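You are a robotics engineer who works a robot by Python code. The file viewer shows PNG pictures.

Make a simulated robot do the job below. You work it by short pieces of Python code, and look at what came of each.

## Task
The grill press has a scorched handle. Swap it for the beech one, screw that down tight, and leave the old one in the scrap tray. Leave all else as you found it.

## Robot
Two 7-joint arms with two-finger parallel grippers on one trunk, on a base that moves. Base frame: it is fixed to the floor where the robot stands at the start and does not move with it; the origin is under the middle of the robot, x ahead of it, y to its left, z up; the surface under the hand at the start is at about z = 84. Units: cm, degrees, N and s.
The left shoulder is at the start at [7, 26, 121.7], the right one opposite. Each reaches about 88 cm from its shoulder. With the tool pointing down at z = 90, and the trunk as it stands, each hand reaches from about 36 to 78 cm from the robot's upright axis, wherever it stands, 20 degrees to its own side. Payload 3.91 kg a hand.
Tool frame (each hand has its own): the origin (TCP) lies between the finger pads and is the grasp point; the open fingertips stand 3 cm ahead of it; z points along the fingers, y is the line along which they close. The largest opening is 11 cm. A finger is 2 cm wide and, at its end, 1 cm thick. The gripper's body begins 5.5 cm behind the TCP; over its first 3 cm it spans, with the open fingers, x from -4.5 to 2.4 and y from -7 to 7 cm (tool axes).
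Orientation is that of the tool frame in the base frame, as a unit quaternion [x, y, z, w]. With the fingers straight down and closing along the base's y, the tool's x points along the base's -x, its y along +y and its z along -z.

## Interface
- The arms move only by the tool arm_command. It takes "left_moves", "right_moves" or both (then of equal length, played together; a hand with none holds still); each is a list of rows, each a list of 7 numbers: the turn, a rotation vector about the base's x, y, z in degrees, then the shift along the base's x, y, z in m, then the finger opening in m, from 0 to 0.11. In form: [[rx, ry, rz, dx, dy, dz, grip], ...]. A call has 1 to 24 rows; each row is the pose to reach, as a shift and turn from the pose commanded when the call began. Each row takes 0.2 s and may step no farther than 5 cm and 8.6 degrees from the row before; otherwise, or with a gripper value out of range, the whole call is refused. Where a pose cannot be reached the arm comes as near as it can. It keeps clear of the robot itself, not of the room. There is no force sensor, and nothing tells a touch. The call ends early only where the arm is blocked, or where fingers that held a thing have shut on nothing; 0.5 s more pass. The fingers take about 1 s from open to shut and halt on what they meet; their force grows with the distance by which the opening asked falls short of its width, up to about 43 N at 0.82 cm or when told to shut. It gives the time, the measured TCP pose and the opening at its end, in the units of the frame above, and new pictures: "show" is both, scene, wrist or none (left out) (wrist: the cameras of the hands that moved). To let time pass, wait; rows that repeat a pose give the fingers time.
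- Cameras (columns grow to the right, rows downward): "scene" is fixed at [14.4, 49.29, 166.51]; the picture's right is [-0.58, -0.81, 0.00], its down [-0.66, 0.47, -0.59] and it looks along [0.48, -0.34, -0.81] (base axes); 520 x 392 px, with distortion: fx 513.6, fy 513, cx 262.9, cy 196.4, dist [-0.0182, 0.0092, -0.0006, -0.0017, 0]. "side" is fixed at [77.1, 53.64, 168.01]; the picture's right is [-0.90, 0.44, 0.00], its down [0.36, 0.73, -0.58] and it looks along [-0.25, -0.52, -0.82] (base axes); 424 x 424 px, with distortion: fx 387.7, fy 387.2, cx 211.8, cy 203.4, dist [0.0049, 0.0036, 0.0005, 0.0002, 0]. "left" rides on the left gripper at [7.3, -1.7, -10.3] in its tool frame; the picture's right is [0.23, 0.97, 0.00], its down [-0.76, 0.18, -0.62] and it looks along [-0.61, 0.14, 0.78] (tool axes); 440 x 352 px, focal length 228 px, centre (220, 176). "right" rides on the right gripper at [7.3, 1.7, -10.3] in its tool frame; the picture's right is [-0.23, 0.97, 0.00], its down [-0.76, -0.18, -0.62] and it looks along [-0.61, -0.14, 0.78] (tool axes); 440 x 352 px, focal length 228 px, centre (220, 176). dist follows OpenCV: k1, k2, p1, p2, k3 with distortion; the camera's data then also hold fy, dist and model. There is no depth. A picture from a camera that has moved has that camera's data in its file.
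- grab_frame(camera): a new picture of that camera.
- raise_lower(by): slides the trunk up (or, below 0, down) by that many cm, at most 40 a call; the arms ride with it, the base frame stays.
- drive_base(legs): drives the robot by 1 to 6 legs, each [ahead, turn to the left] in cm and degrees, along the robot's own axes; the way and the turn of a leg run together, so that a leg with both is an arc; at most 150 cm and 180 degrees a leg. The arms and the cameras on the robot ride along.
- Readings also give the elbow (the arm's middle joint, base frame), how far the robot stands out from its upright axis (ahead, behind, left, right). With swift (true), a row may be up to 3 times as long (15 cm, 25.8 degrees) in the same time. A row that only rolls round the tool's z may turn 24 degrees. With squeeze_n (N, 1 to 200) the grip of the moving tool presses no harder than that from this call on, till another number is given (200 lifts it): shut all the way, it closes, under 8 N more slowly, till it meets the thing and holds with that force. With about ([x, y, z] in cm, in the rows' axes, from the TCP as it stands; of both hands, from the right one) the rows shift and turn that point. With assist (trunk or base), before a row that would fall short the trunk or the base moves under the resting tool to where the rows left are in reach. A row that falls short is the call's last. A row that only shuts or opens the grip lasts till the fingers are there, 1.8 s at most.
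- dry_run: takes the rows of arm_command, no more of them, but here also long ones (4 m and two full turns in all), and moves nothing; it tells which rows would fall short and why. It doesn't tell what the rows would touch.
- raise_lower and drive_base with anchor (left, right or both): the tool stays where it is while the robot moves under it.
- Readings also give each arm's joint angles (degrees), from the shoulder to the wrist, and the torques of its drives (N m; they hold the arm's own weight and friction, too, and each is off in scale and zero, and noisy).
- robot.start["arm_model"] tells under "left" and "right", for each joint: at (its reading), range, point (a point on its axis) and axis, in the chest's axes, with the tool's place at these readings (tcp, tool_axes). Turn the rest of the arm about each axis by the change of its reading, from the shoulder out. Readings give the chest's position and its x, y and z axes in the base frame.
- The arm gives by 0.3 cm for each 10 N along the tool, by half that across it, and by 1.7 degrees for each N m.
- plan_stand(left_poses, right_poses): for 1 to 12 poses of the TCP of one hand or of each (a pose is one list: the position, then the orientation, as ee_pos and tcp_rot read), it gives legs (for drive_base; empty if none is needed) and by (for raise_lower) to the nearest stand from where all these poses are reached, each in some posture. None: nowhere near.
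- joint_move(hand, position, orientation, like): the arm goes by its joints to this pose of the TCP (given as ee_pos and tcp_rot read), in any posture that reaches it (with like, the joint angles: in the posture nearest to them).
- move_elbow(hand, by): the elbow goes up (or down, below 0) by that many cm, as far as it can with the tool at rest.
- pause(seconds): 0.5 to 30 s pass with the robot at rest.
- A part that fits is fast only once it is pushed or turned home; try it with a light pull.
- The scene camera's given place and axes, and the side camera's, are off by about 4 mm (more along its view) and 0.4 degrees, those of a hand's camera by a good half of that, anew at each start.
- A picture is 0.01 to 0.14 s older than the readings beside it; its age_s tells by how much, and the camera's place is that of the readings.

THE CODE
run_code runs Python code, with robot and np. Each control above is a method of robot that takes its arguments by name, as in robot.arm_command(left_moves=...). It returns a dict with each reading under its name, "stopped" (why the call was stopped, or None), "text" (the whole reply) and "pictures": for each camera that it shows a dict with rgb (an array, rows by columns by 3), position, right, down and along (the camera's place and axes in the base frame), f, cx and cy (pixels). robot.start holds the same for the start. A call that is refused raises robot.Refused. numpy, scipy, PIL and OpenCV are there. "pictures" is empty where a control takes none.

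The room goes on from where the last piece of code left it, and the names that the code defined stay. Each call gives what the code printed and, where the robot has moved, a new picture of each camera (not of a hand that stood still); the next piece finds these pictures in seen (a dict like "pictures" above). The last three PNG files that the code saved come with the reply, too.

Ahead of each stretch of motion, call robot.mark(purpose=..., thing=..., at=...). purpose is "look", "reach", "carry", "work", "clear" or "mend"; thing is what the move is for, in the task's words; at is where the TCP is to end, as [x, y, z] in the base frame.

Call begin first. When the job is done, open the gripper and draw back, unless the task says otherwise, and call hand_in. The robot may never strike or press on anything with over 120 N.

Request:
begin()

```text
The code runs in /workdir/runs/start0.
time: 0.0
left_ee_pos: [31.68, -0.96, 106.81]
left_tcp_rot: [-0.001, 1.0, 0.0, 0.0]
left_grip_width: 11.0
left_joint angles: [136.3, -7.0, -111.3, 126.5, -41.4, 22.2, -135.5]
left_joint torques: [13.46, 6.61, 4.89, -1.74, -0.14, -0.01, 0.06]
left_elbow: [33.41, 18.53, 147.99]
right_ee_pos: [38.8, -35.73, 109.04]
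right_tcp_rot: [0.001, 1.0, 0.001, 0.0]
right_grip_width: 11.0
right_joint angles: [-30.6, 132.8, 36.6, 132.8, -62.5, 24.0, 163.4]
right_joint torques: [13.11, 9.18, 6.38, -3.1, -0.2, -0.18, -0.18]
right_elbow: [22.92, -52.41, 143.77]
trunk travel left (down, up): [-72.7, 21.3]
robot x, y, heading: [-0.18, -0.27, -0.1]
stands out: [43.6, 28.4, 32.3, 60.5]
chest position: [0.07, -0.1, 121.87]
chest axes: [[1.0, 0.0, -0.0001], [0.0, 1.0, 0.0002], [0.0001, -0.0002, 1.0]]
at 0 s; pictures: scene, right, left, side
```

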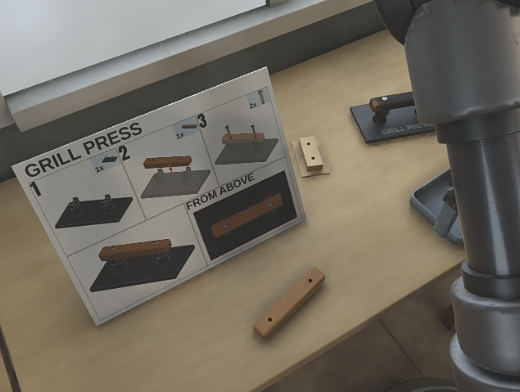

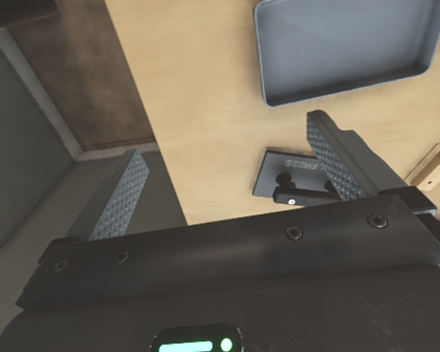

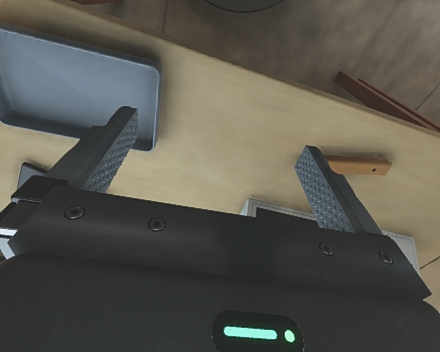

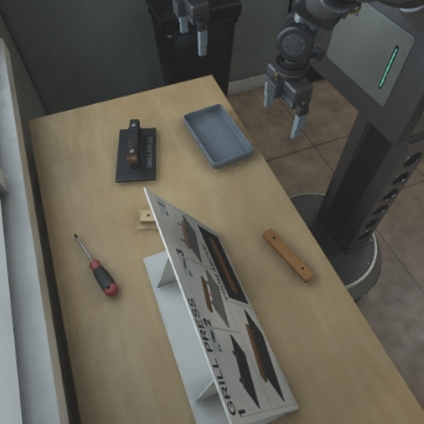

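```python
from PIL import Image
import cv2
print(robot.start.keys())
print(robot.start['text'])
P=robot.start['pictures']
for k,v in P.items():
    print(k,{a:(b if a!='rgb' else b.shape) for a,b in v.items()})
def up(pic,name,box=None,s=3):
    im=Image.fromarray(pic['rgb'] if isinstance(pic,dict) else pic)
    if box: im=im.crop(box)
    im=im.resize((int(im.width*s),int(im.height*s)),Image.BICUBIC); im.save(name)
up(P['scene'],'a.png',(0,50,340,350),4)
up(P['scene'],'b.png',(280,60,480,260),6)
up(P['side'],'c.png',(50,90,330,320),5)
print(robot.start['arm_model'])
```

```text
dict_keys(['stopped', 'text', 'time', 'left_ee_pos', 'left_tcp_rot', 'left_grip_width', 'left_joint angles', 'left_joint torques', 'left_elbow', 'right_ee_pos', 'right_tcp_rot', 'right_grip_width', 'right_joint angles', 'right_joint torques', 'right_elbow', 'trunk travel left (down, up)', 'robot x, y, heading', 'stands out', 'chest position', 'chest axes', 'pictures', 'arm_model'])
time: 0.0
left_ee_pos: [31.68, -0.96, 106.81]
left_tcp_rot: [-0.001, 1.0, 0.0, 0.0]
left_grip_width: 11.0
left_joint angles: [136.3, -7.0, -111.3, 126.5, -41.4, 22.2, -135.5]
left_joint torques: [13.46, 6.61, 4.89, -1.74, -0.14, -0.01, 0.06]
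left_elbow: [33.41, 18.53, 147.99]
right_ee_pos: [38.8, -35.73, 109.04]
right_tcp_rot: [0.001, 1.0, 0.001, 0.0]
right_grip_width: 11.0
right_joint angles: [-30.6, 132.8, 36.6, 132.8, -62.5, 24.0, 163.4]
right_joint torques: [13.11, 9.18, 6.38, -3.1, -0.2, -0.18, -0.18]
right_elbow: [22.92, -52.41, 143.77]
trunk travel left (down, up): [-72.7, 21.3]
robot x, y, heading: [-0.18, -0.27, -0.1]
stands out: [43.6, 28.4, 32.3, 60.5]
chest position: [0.07, -0.1, 121.87]
chest axes: [[1.0, 0.0, -0.0001], [0.0, 1.0, 0.0002], [0.0001, -0.0002, 1.0]]
scene {'position': array([ 14.4 ,  49.29, 166.51]), 'right': array([-0.5806, -0.8142,  0.    ]), 'down': array([-0.6563,  0.4681, -0.5918]), 'along': array([ 0.4818, -0.3436, -0.8061]), 'f': 513.6, 'cx': 262.9, 'cy': 196.4, 'fy': 513.0, 'dist': array([-0.0182,  0.0092, -0.0006, -0.0017,  0.    ]), 'model': 'radial', 'age_s': 0.065, 'rgb': (392, 520, 3)}
right {'position': array([ 31.54, -34.11, 119.41]), 'right': array([2.285e-01, 9.735e-01, 7.000e-04]), 'down': array([ 0.7619, -0.1793,  0.6224]), 'along': array([ 0.6061, -0.1417, -0.7827]), 'f': 227.6, 'cx': 220.0, 'cy': 176.0, 'age_s': 0.023, 'rgb': (352, 440, 3)}
left {'position': array([ 24.39,  -2.71, 117.06]), 'right': array([-2.272e-01,  9.738e-01,  9.000e-04]), 'down': array([0.762 , 0.1772, 0.6229]), 'along': array([ 0.6065,  0.1421, -0.7823]), 'f': 227.6, 'cx': 220.0, 'cy': 176.0, 'age_s': 0.031, 'rgb': (352, 440, 3)}
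side {'position': array([ 77.1 ,  53.64, 168.01]), 'right': array([-0.8971,  0.4418,  0.    ]), 'down': array([ 0.3614,  0.7339, -0.5751]), 'along': array([-0.2541, -0.5159, -0.8181]), 'f': 387.7, 'cx': 211.8, 'cy': 203.4, 'fy': 387.2, 'dist': array([0.0049, 0.0036, 0.0005, 0.0002, 0.    ]), 'model': 'radial', 'age_s': 0.073, 'rgb': (424, 424, 3)}
{'left': {'at': [136.3, -6.96, -111.34, 126.54, -41.36, 22.24, -135.53], 'range': [[-66.0, 170.0], [-23.0, 147.0], [-147.0, 147.0], [2.0, 144.0], [-84.0, 84.0], [-115.0, 115.0], [-172.0, 172.0]], 'point': [[6.98, 18.8, 0.0], [6.98, 26.04, 0.0], [14.77, 24.67, 8.15], [33.5, 18.59, 26.13], [29.53, 1.01, 11.18], [31.63, -1.04, 4.0], [31.63, -1.04, -1.5]], 'axis': [[0.0, -1.0, 0.0002], [-0.723, 0.0001, 0.6908], [-0.6857, 0.1211, -0.7177], [0.704, 0.361, -0.6116], [-0.6611, 0.6478, -0.3785], [0.6999, 0.7142, 0.0001], [-0.0001, 0.0, 1.0]], 'slides': [False, False, False, False, False, False, False], 'tcp': [31.63, -1.04, -15.0], 'tool_axes': [[-1.0, -0.001, -0.0001], [-0.001, 1.0, 0.0], [0.0001, 0.0, -1.0]]}, 'right': {'at': [-30.59, 132.85, 36.63, 132.84, -62.53, 24.04, 163.39], 'range': [[-66.0, 170.0], [-23.0, 147.0], [-147.0, 147.0], [2.0, 144.0], [-84.0, 84.0], [-115.0, 115.0], [-172.0, 172.0]], 'point': [[6.98, -18.75, 0.01], [6.98, -25.99, 0.01], [10.91, -34.31, 6.66], [22.91, -52.47, 22.07], [35.71, -34.81, 13.56], [38.74, -35.72, 6.48], [38.74, -35.72, 0.98]], 'axis': [[0.0, -1.0, 0.0002], [-0.8609, 0.0001, 0.5088], [0.346, -0.7331, 0.5855], [-0.2143, 0.5459, 0.81], [0.8748, -0.2617, 0.4078], [0.2867, 0.958, -0.0002], [0.0004, -0.0003, -1.0]], 'slides': [False, False, False, False, False, False, False], 'tcp': [38.74, -35.73, -12.52], 'tool_axes': [[-1.0, 0.0009, -0.0004], [0.0009, 1.0, -0.0003], [0.0004, -0.0003, -1.0]]}}
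at 0 s; pictures: a.png, b.png, c.png
```

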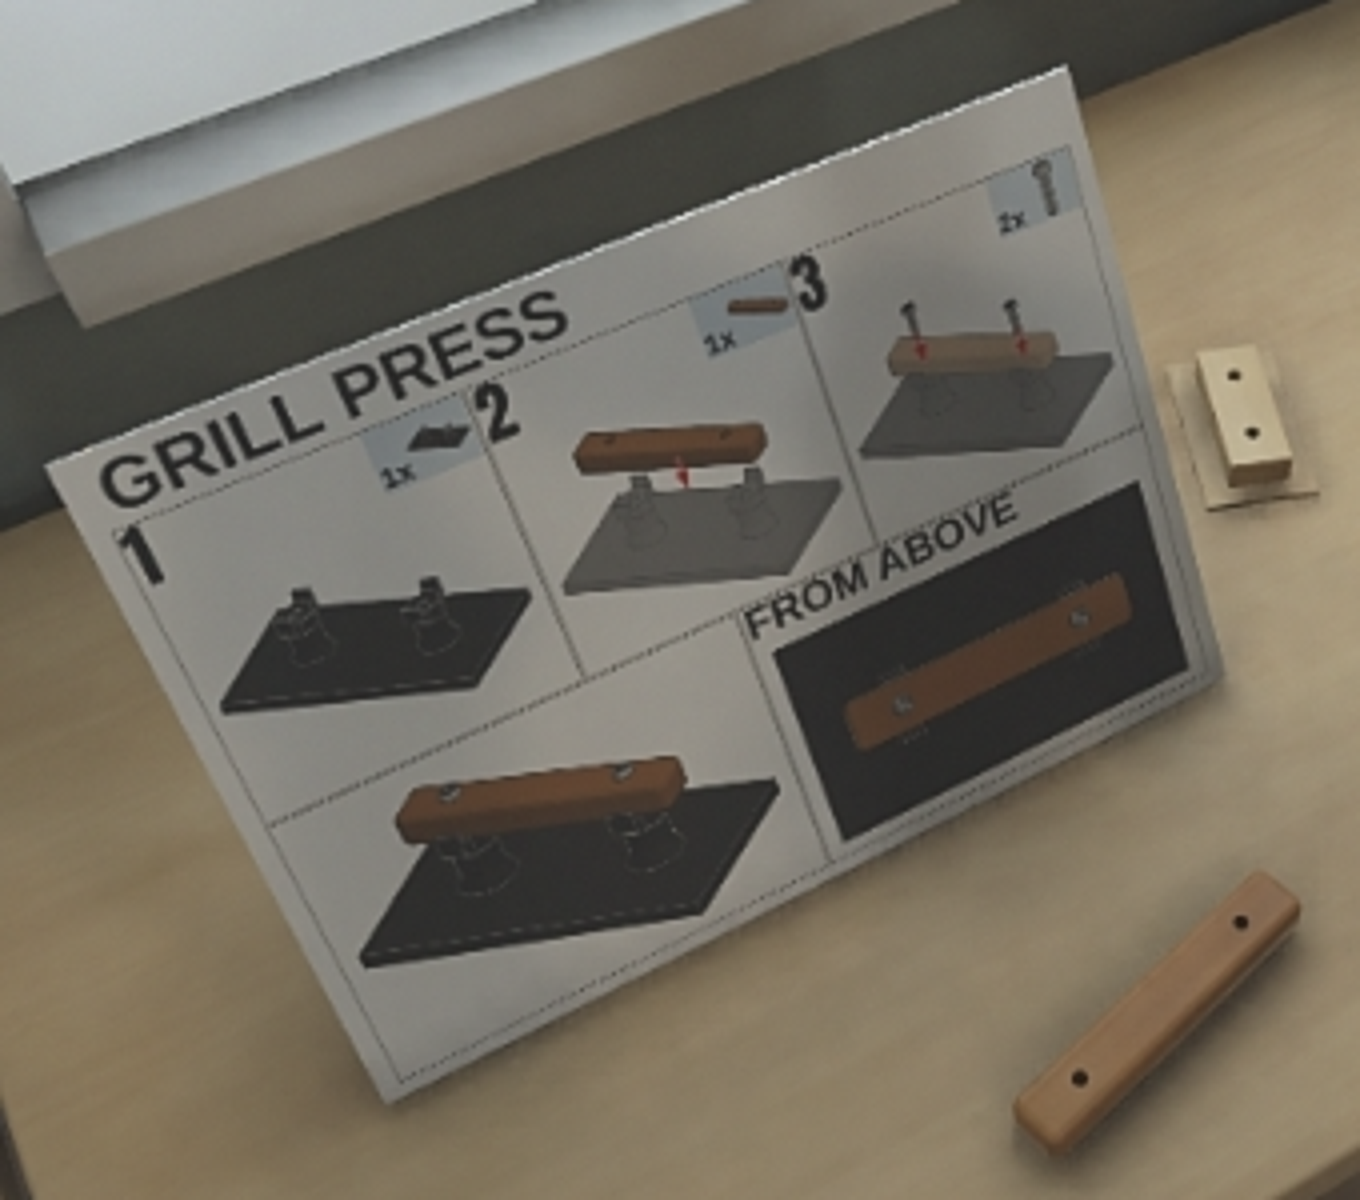

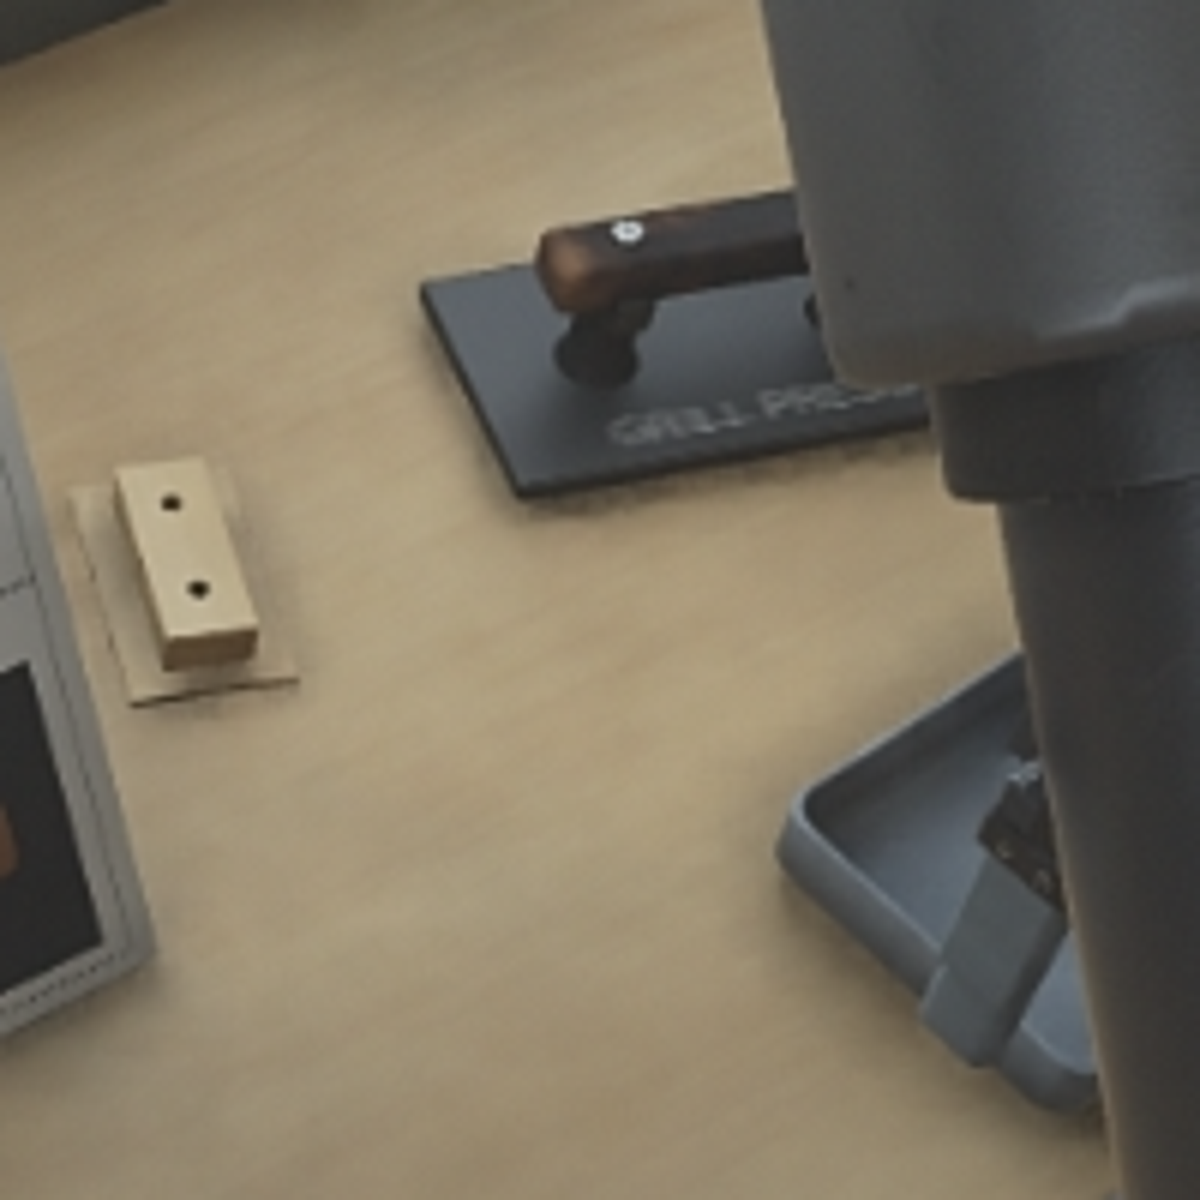

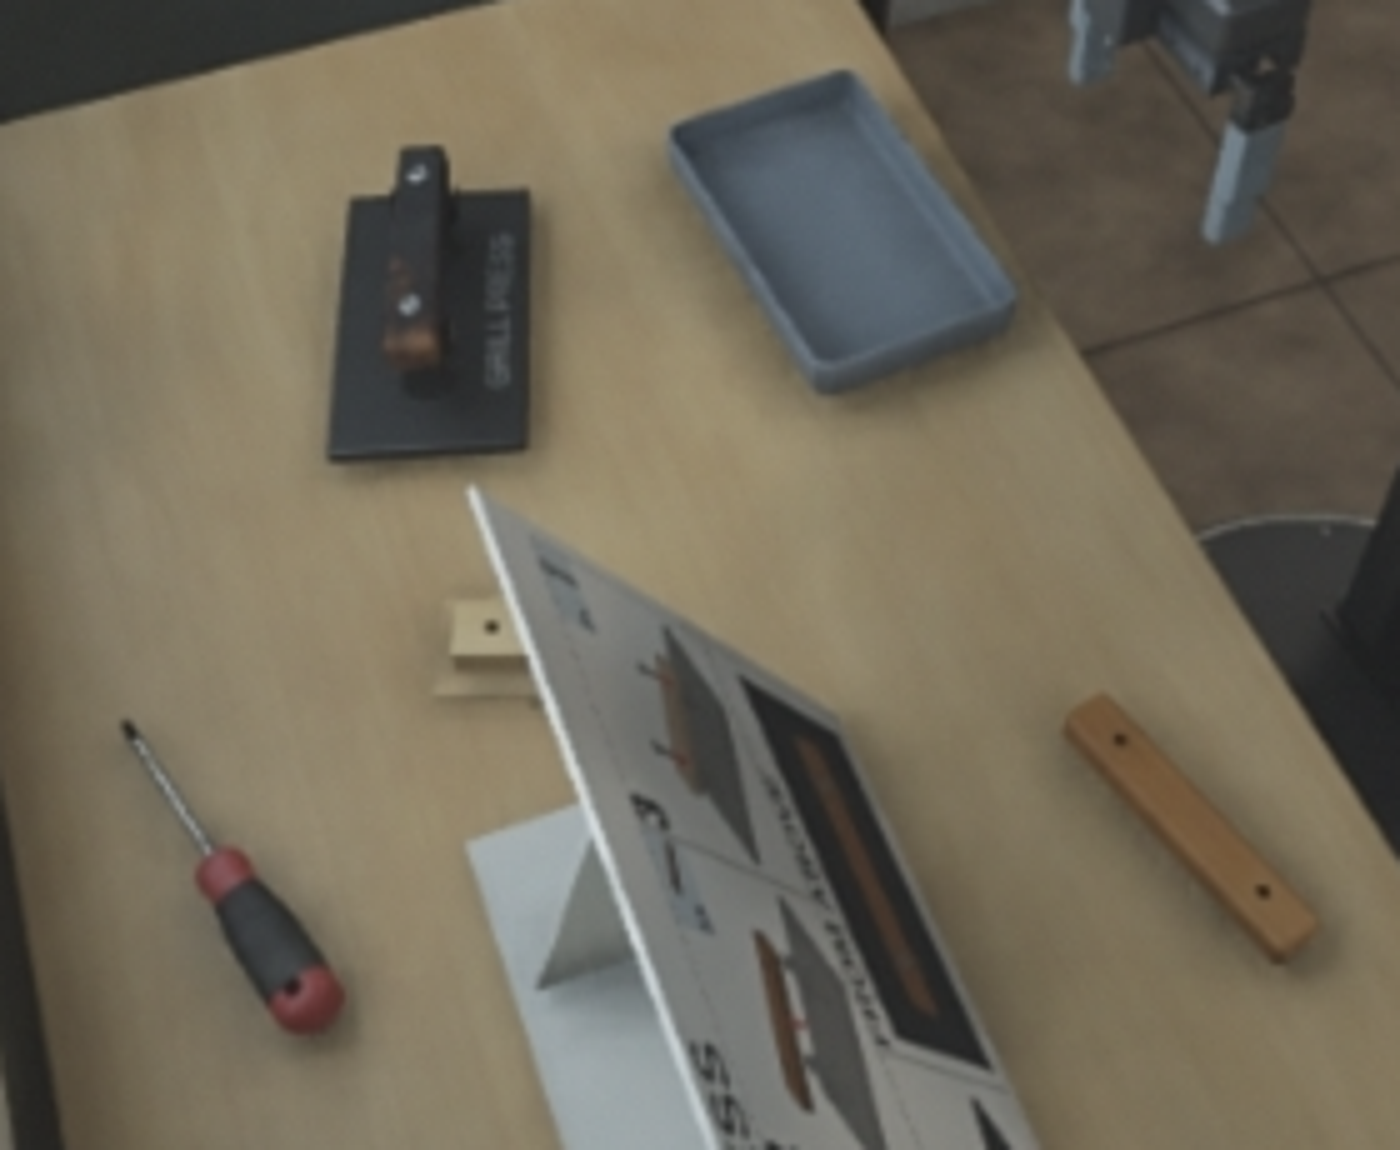

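```python
from scipy.spatial.transform import Rotation as Rot
from scipy.optimize import least_squares
np.set_printoptions(precision=3,suppress=True)
def Kof(p): return np.array([[p['f'],0,p['cx']],[0,p.get('fy',p['f']),p['cy']],[0,0,1.]])
def ray(p,uv):
    uv=np.array(uv,float)
    if 'dist' in p and p['dist'] is not None:
        n=cv2.undistortPoints(uv.reshape(1,1,2),Kof(p),np.array(p['dist'])).ravel()
    else: n=np.array([(uv[0]-p['cx'])/p['f'],(uv[1]-p['cy'])/p['f']])
    d=np.array(p['right'])*n[0]+np.array(p['down'])*n[1]+np.array(p['along'])
    return np.array(p['position'],float),d/np.linalg.norm(d)
def proj(p,X):
    X=np.atleast_2d(np.array(X,float))-np.array(p['position'])
    c=np.stack([X@np.array(p['right']),X@np.array(p['down']),X@np.array(p['along'])],1)
    d=np.array(p['dist']) if 'dist' in p else np.zeros(5)
    uv,_=cv2.projectPoints(c,np.zeros(3),np.zeros(3),Kof(p),d)
    return uv.reshape(-1,2).squeeze()
def onz(p,uv,z):
    o,d=ray(p,uv); return o+d*(z-o[2])/d[2]
def tri(*obs):
    A=np.zeros((3,3));b=np.zeros(3)
    for p,uv in obs:
        o,d=ray(p,uv);M=np.eye(3)-np.outer(d,d);A+=M;b+=M@o
    X=np.linalg.solve(A,b)
    return X,[np.round(proj(p,X)-np.array(uv),2).tolist() for p,uv in obs]
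def grab(cam,n=1):
    ims=[]
    for i in range(n):
        r=robot.grab_frame(camera=cam); p=r['pictures'][cam]; ims.append(p['rgb'].astype(float))
    p=dict(p); p['rgb']=np.clip(np.mean(ims,0)+.5,0,255).astype(np.uint8); p['t']=r.get('time'); return p
from PIL import ImageDraw
def zoom(p,name,box,s=8,gain=1.0,gamma=1.0,step=10,pts=None):
    a=p['rgb'] if isinstance(p,dict) else p
    a=(np.clip((a/255.*gain),0,1)**gamma*255).astype(np.uint8)
    im=Image.fromarray(a).crop(box); im=im.resize((int(im.width*s),int(im.height*s)),Image.BICUBIC)
    d=ImageDraw.Draw(im)
    for x in range(-(-box[0]//step)*step,box[2],step):
        X=(x-box[0]+.5)*s; d.line([(X,0),(X,8)],fill=(255,255,0)); d.text((X+2,8),str(x),fill=(255,255,0))
    for y in range(-(-box[1]//step)*step,box[3],step):
        Y=(y-box[1]+.5)*s; d.line([(0,Y),(8,Y)],fill=(255,255,0)); d.text((10,Y-5),str(y),fill=(255,255,0))
    if pts is not None:
        for q in np.atleast_2d(pts):
            X=(q[0]-box[0]+.5)*s;Y=(q[1]-box[1]+.5)*s
            d.line([(X-5,Y),(X+5,Y)],fill=(0,255,0));d.line([(X,Y-5),(X,Y+5)],fill=(0,255,0))
    im.save(name); return im
S0=grab('scene',8);D0=grab('side',8);R0=grab('right',8);L0=grab('left',8)
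print(S0['t'],L0['t'])
zoom(D0,'a.png',(105,110,175,190),14,gamma=.7)
zoom(R0,'b.png',(240,130,360,220),10,gamma=.7)
zoom(D0,'c.png',(65,225,130,305),14,gamma=.8)
```

```text
None None
at 0 s; pictures: a.png, b.png, c.png
```

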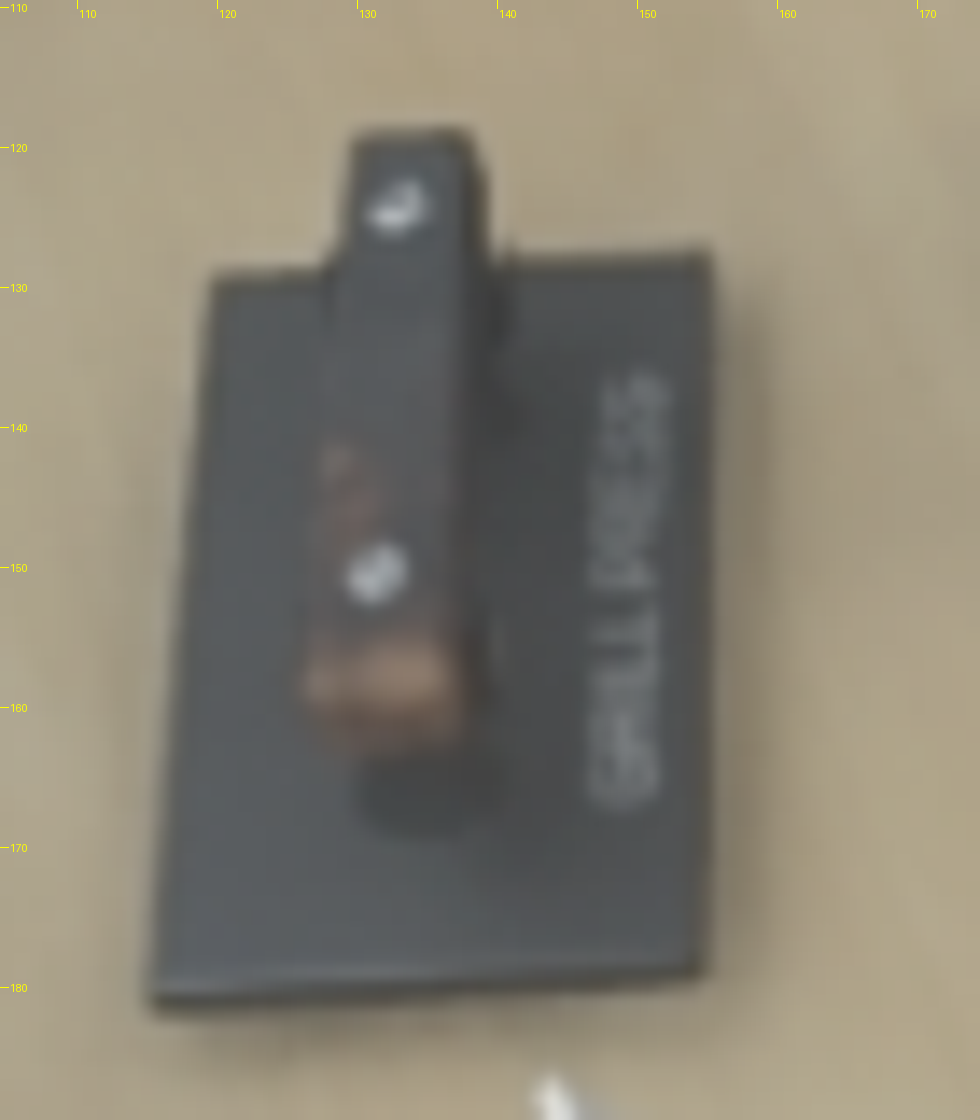

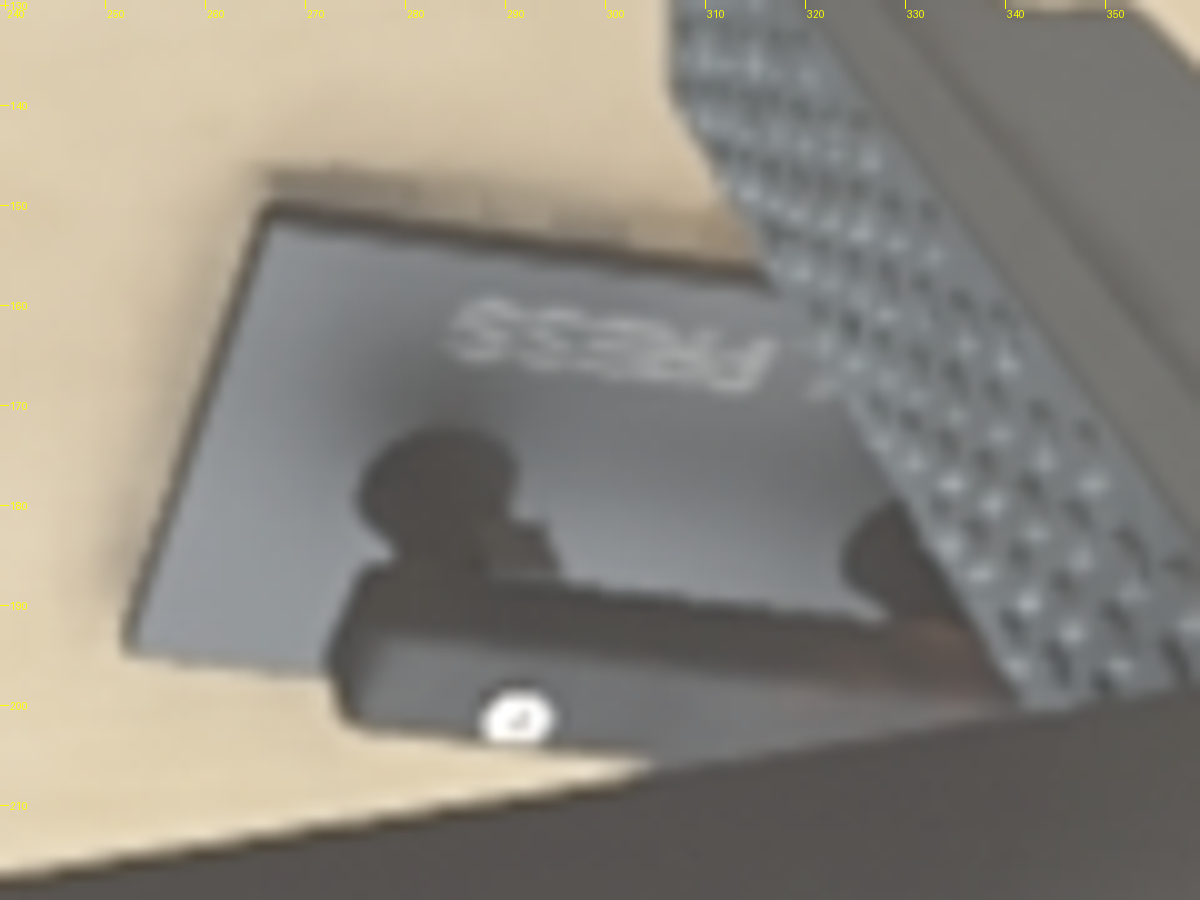

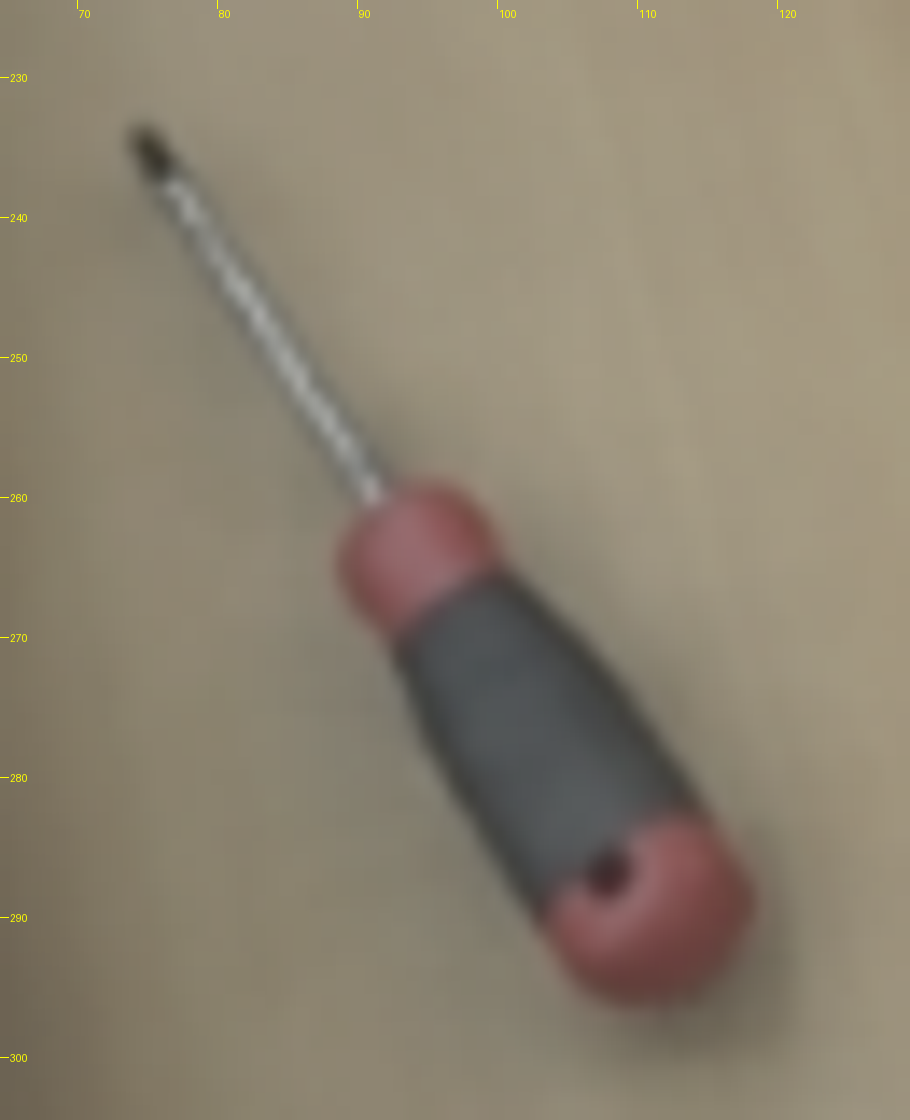

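```python
zoom(S0,'a.png',(285,80,440,185),8,gamma=.7)
zoom(S0,'b.png',(245,260,335,345),12,gamma=.8)
zoom(D0,'c.png',(130,195,320,290),7,gamma=.8)
```

```text
at 0 s; pictures: a.png, b.png, c.png
```

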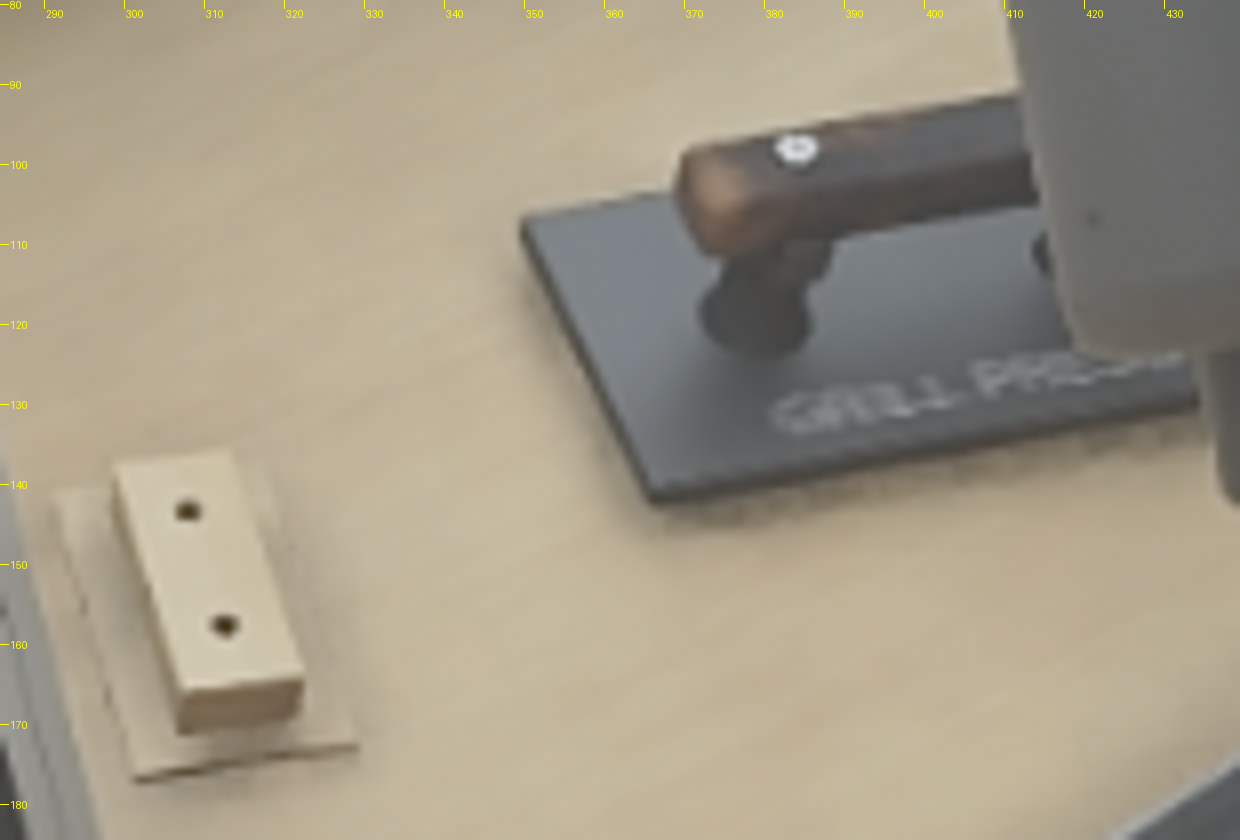

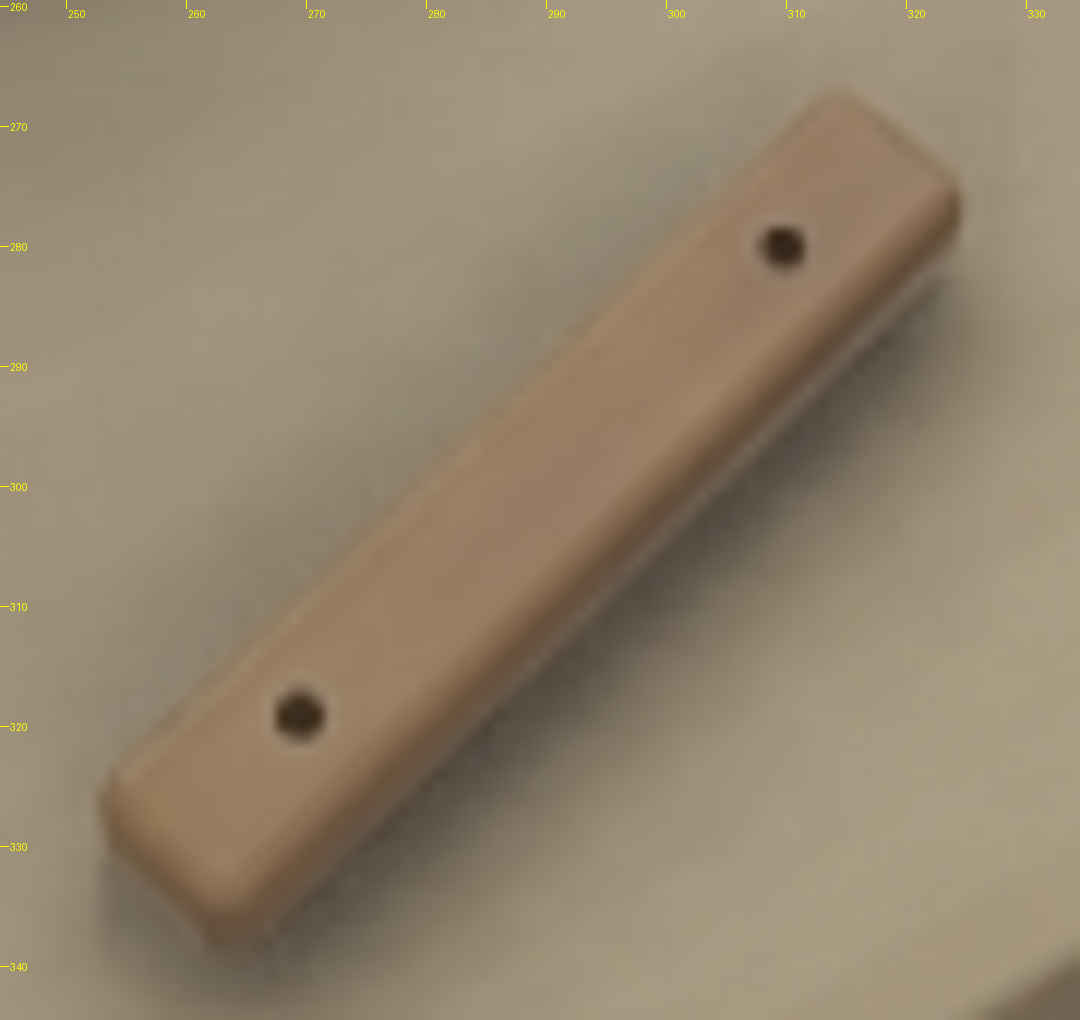

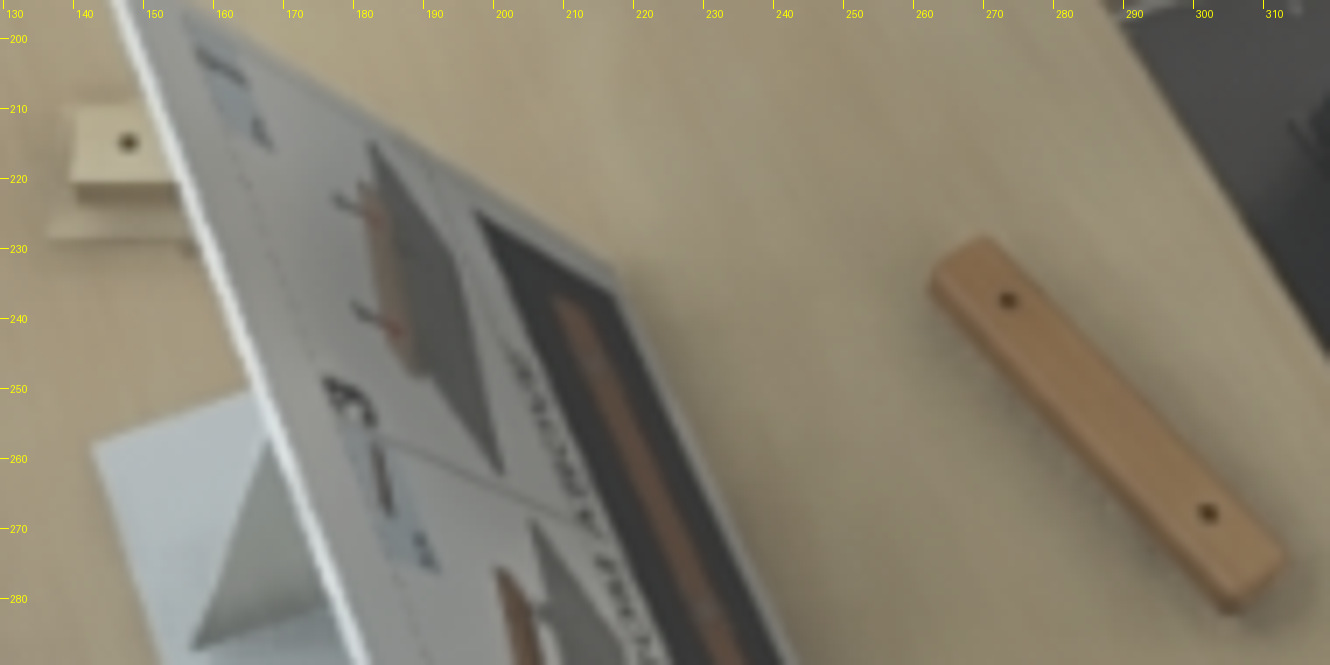

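```python
def blob(p,uv,r=4,dark=True):
    g=p['rgb'].astype(float).mean(2); u,v=int(round(uv[0])),int(round(uv[1]))
    w=g[v-r:v+r+1,u-r:u+r+1]; yy,xx=np.mgrid[-r:r+1,-r:r+1]
    ring=w[(np.hypot(xx,yy)>r-.8)&(np.hypot(xx,yy)<r+.5)]; bg=np.median(ring)
    w=(bg-w) if dark else (w-bg); w=np.clip(w-0.3*w.max(),0,None)*(np.hypot(xx,yy)<=r)
    return np.array([u+(w*xx).sum()/w.sum(),v+(w*yy).sum()/w.sum()])
o={}
o['h1']=[(S0,blob(S0,(310,280))),(D0,blob(D0,(273.5,237.3),3))]
o['h2']=[(S0,blob(S0,(269.5,319))),(D0,blob(D0,(302,268),3))]
o['b1']=[(S0,blob(S0,(308,143))),(D0,blob(D0,(147.8,215),3))]
o['s1']=[(S0,(384,97.9)),(D0,(131.5,150.4))]
o['s2']=[(R0,(291.2,201.3)),(D0,(132.8,124.1))]
o['pc_nl']=[(S0,(365.8,141)),(D0,(155,178))]
o['pc_fl']=[(S0,(349.7,106.4)),(D0,(115,180))]
o['pc_nr']=[(R0,(266,151.5)),(D0,(155.4,127.3))]
o['pc_fr']=[(R0,(252,195)),(D0,(119.6,128.8))]
o['card_top']=[(S0,(266.5,66.5)),(D0,(144,186.7))]
o['card_bot']=[(S0,(305.5,220)),(D0,(217,233.5))]
X={}
for k,v in o.items():
    X[k],e=tri(*v); print(k,X[k],e)
print(np.linalg.norm(X['h1']-X['h2']),np.linalg.norm(X['s1']-X['s2']))
print('b2',onz(S0,blob(S0,(312.6,157.6)),X['b1'][2]))
for z in (85.5,):
  for nm,uv in dict(tip=(74.3,233.5),neck=(91.7,260.5),c1=(95.8,267),hole=(108,287),end=(113.8,295)).items(): print(nm,onz(D0,uv,z))
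for uv in [(183.5,115.5),(219.5,104),(253,149),(215,163)]: print('tray',onz(D0,uv,86.5))
for uv in [(29,120),(211,75),(424,402),(80,424)]: print('table',onz(D0,uv,84))
print('card',[onz(D0,uv,84.2) for uv in [(142.5,258),(196,424),(298,408)]], onz(S0,(11,166),X['card_top'][2]))
```

```text
h1 [42.941 18.52  86.659] [[2.09, -2.08], [1.06, 1.88]]
h2 [41.215 28.306 86.589] [[2.55, -2.4], [1.39, 2.2]]
b1 [67.835 -0.781 86.968] [[1.57, -1.84], [0.87, 1.82]]
s1 [ 65.062 -18.343  92.291] [[1.13, -1.47], [0.58, 1.33]]
s2 [ 61.224 -28.613  91.737] [[-0.27, 0.5], [0.3, 0.21]]
pc_nl [ 61.79  -11.636  86.231] [[1.49, -1.81], [0.75, 1.65]]
pc_fl [ 71.667 -15.76   86.224] [[1.32, -1.7], [0.74, 1.61]]
pc_nr [ 54.317 -31.144  85.487] [[-0.02, 0.04], [0.03, 0.03]]
pc_fr [ 64.176 -35.095  85.561] [[-0.25, 0.49], [0.32, 0.24]]
card_top [ 69.022   9.307 111.109] [[1.44, -1.89], [0.87, 1.91]]
card_bot [54.145 10.481 84.704] [[1.84, -1.92], [0.94, 1.84]]
9.936967063420193 10.977989214051016
b2 [64.022  1.453 86.968]
tip [85.892 -5.228 85.5  ]
neck [84.126  3.871 85.5  ]
c1 [83.742  5.933 85.5  ]
hole [82.694 11.97  85.5  ]
end [82.109 14.37  85.5  ]
tray [ 45.012 -31.1    86.5  ]
tray [ 32.764 -30.92   86.5  ]
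tray [32.857 -9.604 86.5  ]
tray [44.928 -9.672 86.5  ]
table [ 88.067 -53.08   84.   ]
table [ 27.28  -48.147  84.   ]
table [34.901 61.143 84.   ]
table [95.825 35.361 84.   ]
card [array([73.105,  7.835, 84.2  ]), array([76.203, 45.08 , 84.2  ]), array([57.471, 51.302, 84.2  ])] [ 72.299  51.34  111.109]
at 0 s; pictures: none, as the robot has not moved
```

```python
zoom(D0,'a.png',(130,0,424,320),4,gamma=.6,step=20)
zoom(S0,'b.png',(260,200,520,392),4,gamma=.5,step=20)
im=np.hstack([L0['rgb'],R0['rgb']]); zoom(im,'c.png',(0,0,880,352),2,gamma=.6,step=40)
print(onz(S0,(450,332),0), onz(S0,(440,378),0),onz(S0,(440,378),20))
print([onz(D0,uv,20) for uv in [(305,193),(381,255),(355,287)]])
print(onz(L0,(338,78),0))
r=robot.dry_run(left_moves=[[0,0,0,-0.02,-0.01,-0.18,0.05]]); print(r)
print(robot.plan_stand(left_poses=[[83.7,5.5,87.2,0.707,-0.707,0,0]]))
```

```text
[ 30.756 -40.164   0.   ] [ 22.017 -25.964   0.   ] [ 21.102 -16.925  20.   ]
[array([-11.299, -25.555,  20.   ]), array([-21.667,  16.279,  20.   ]), array([-2.569, 23.036, 20.   ])]
[42.295 60.909  0.   ]
{'stopped': None, 'text': 'every row is in reach', 'every row is in reach': '', 'pictures': {}}
{'stopped': None, 'text': 'legs: [[30.0, 0.0]]\nby: 0.0', 'legs': [[30.0, 0.0]], 'by': 0.0, 'pictures': {}}
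at 0 s; pictures: scene, side, a.png, b.png, c.png
```

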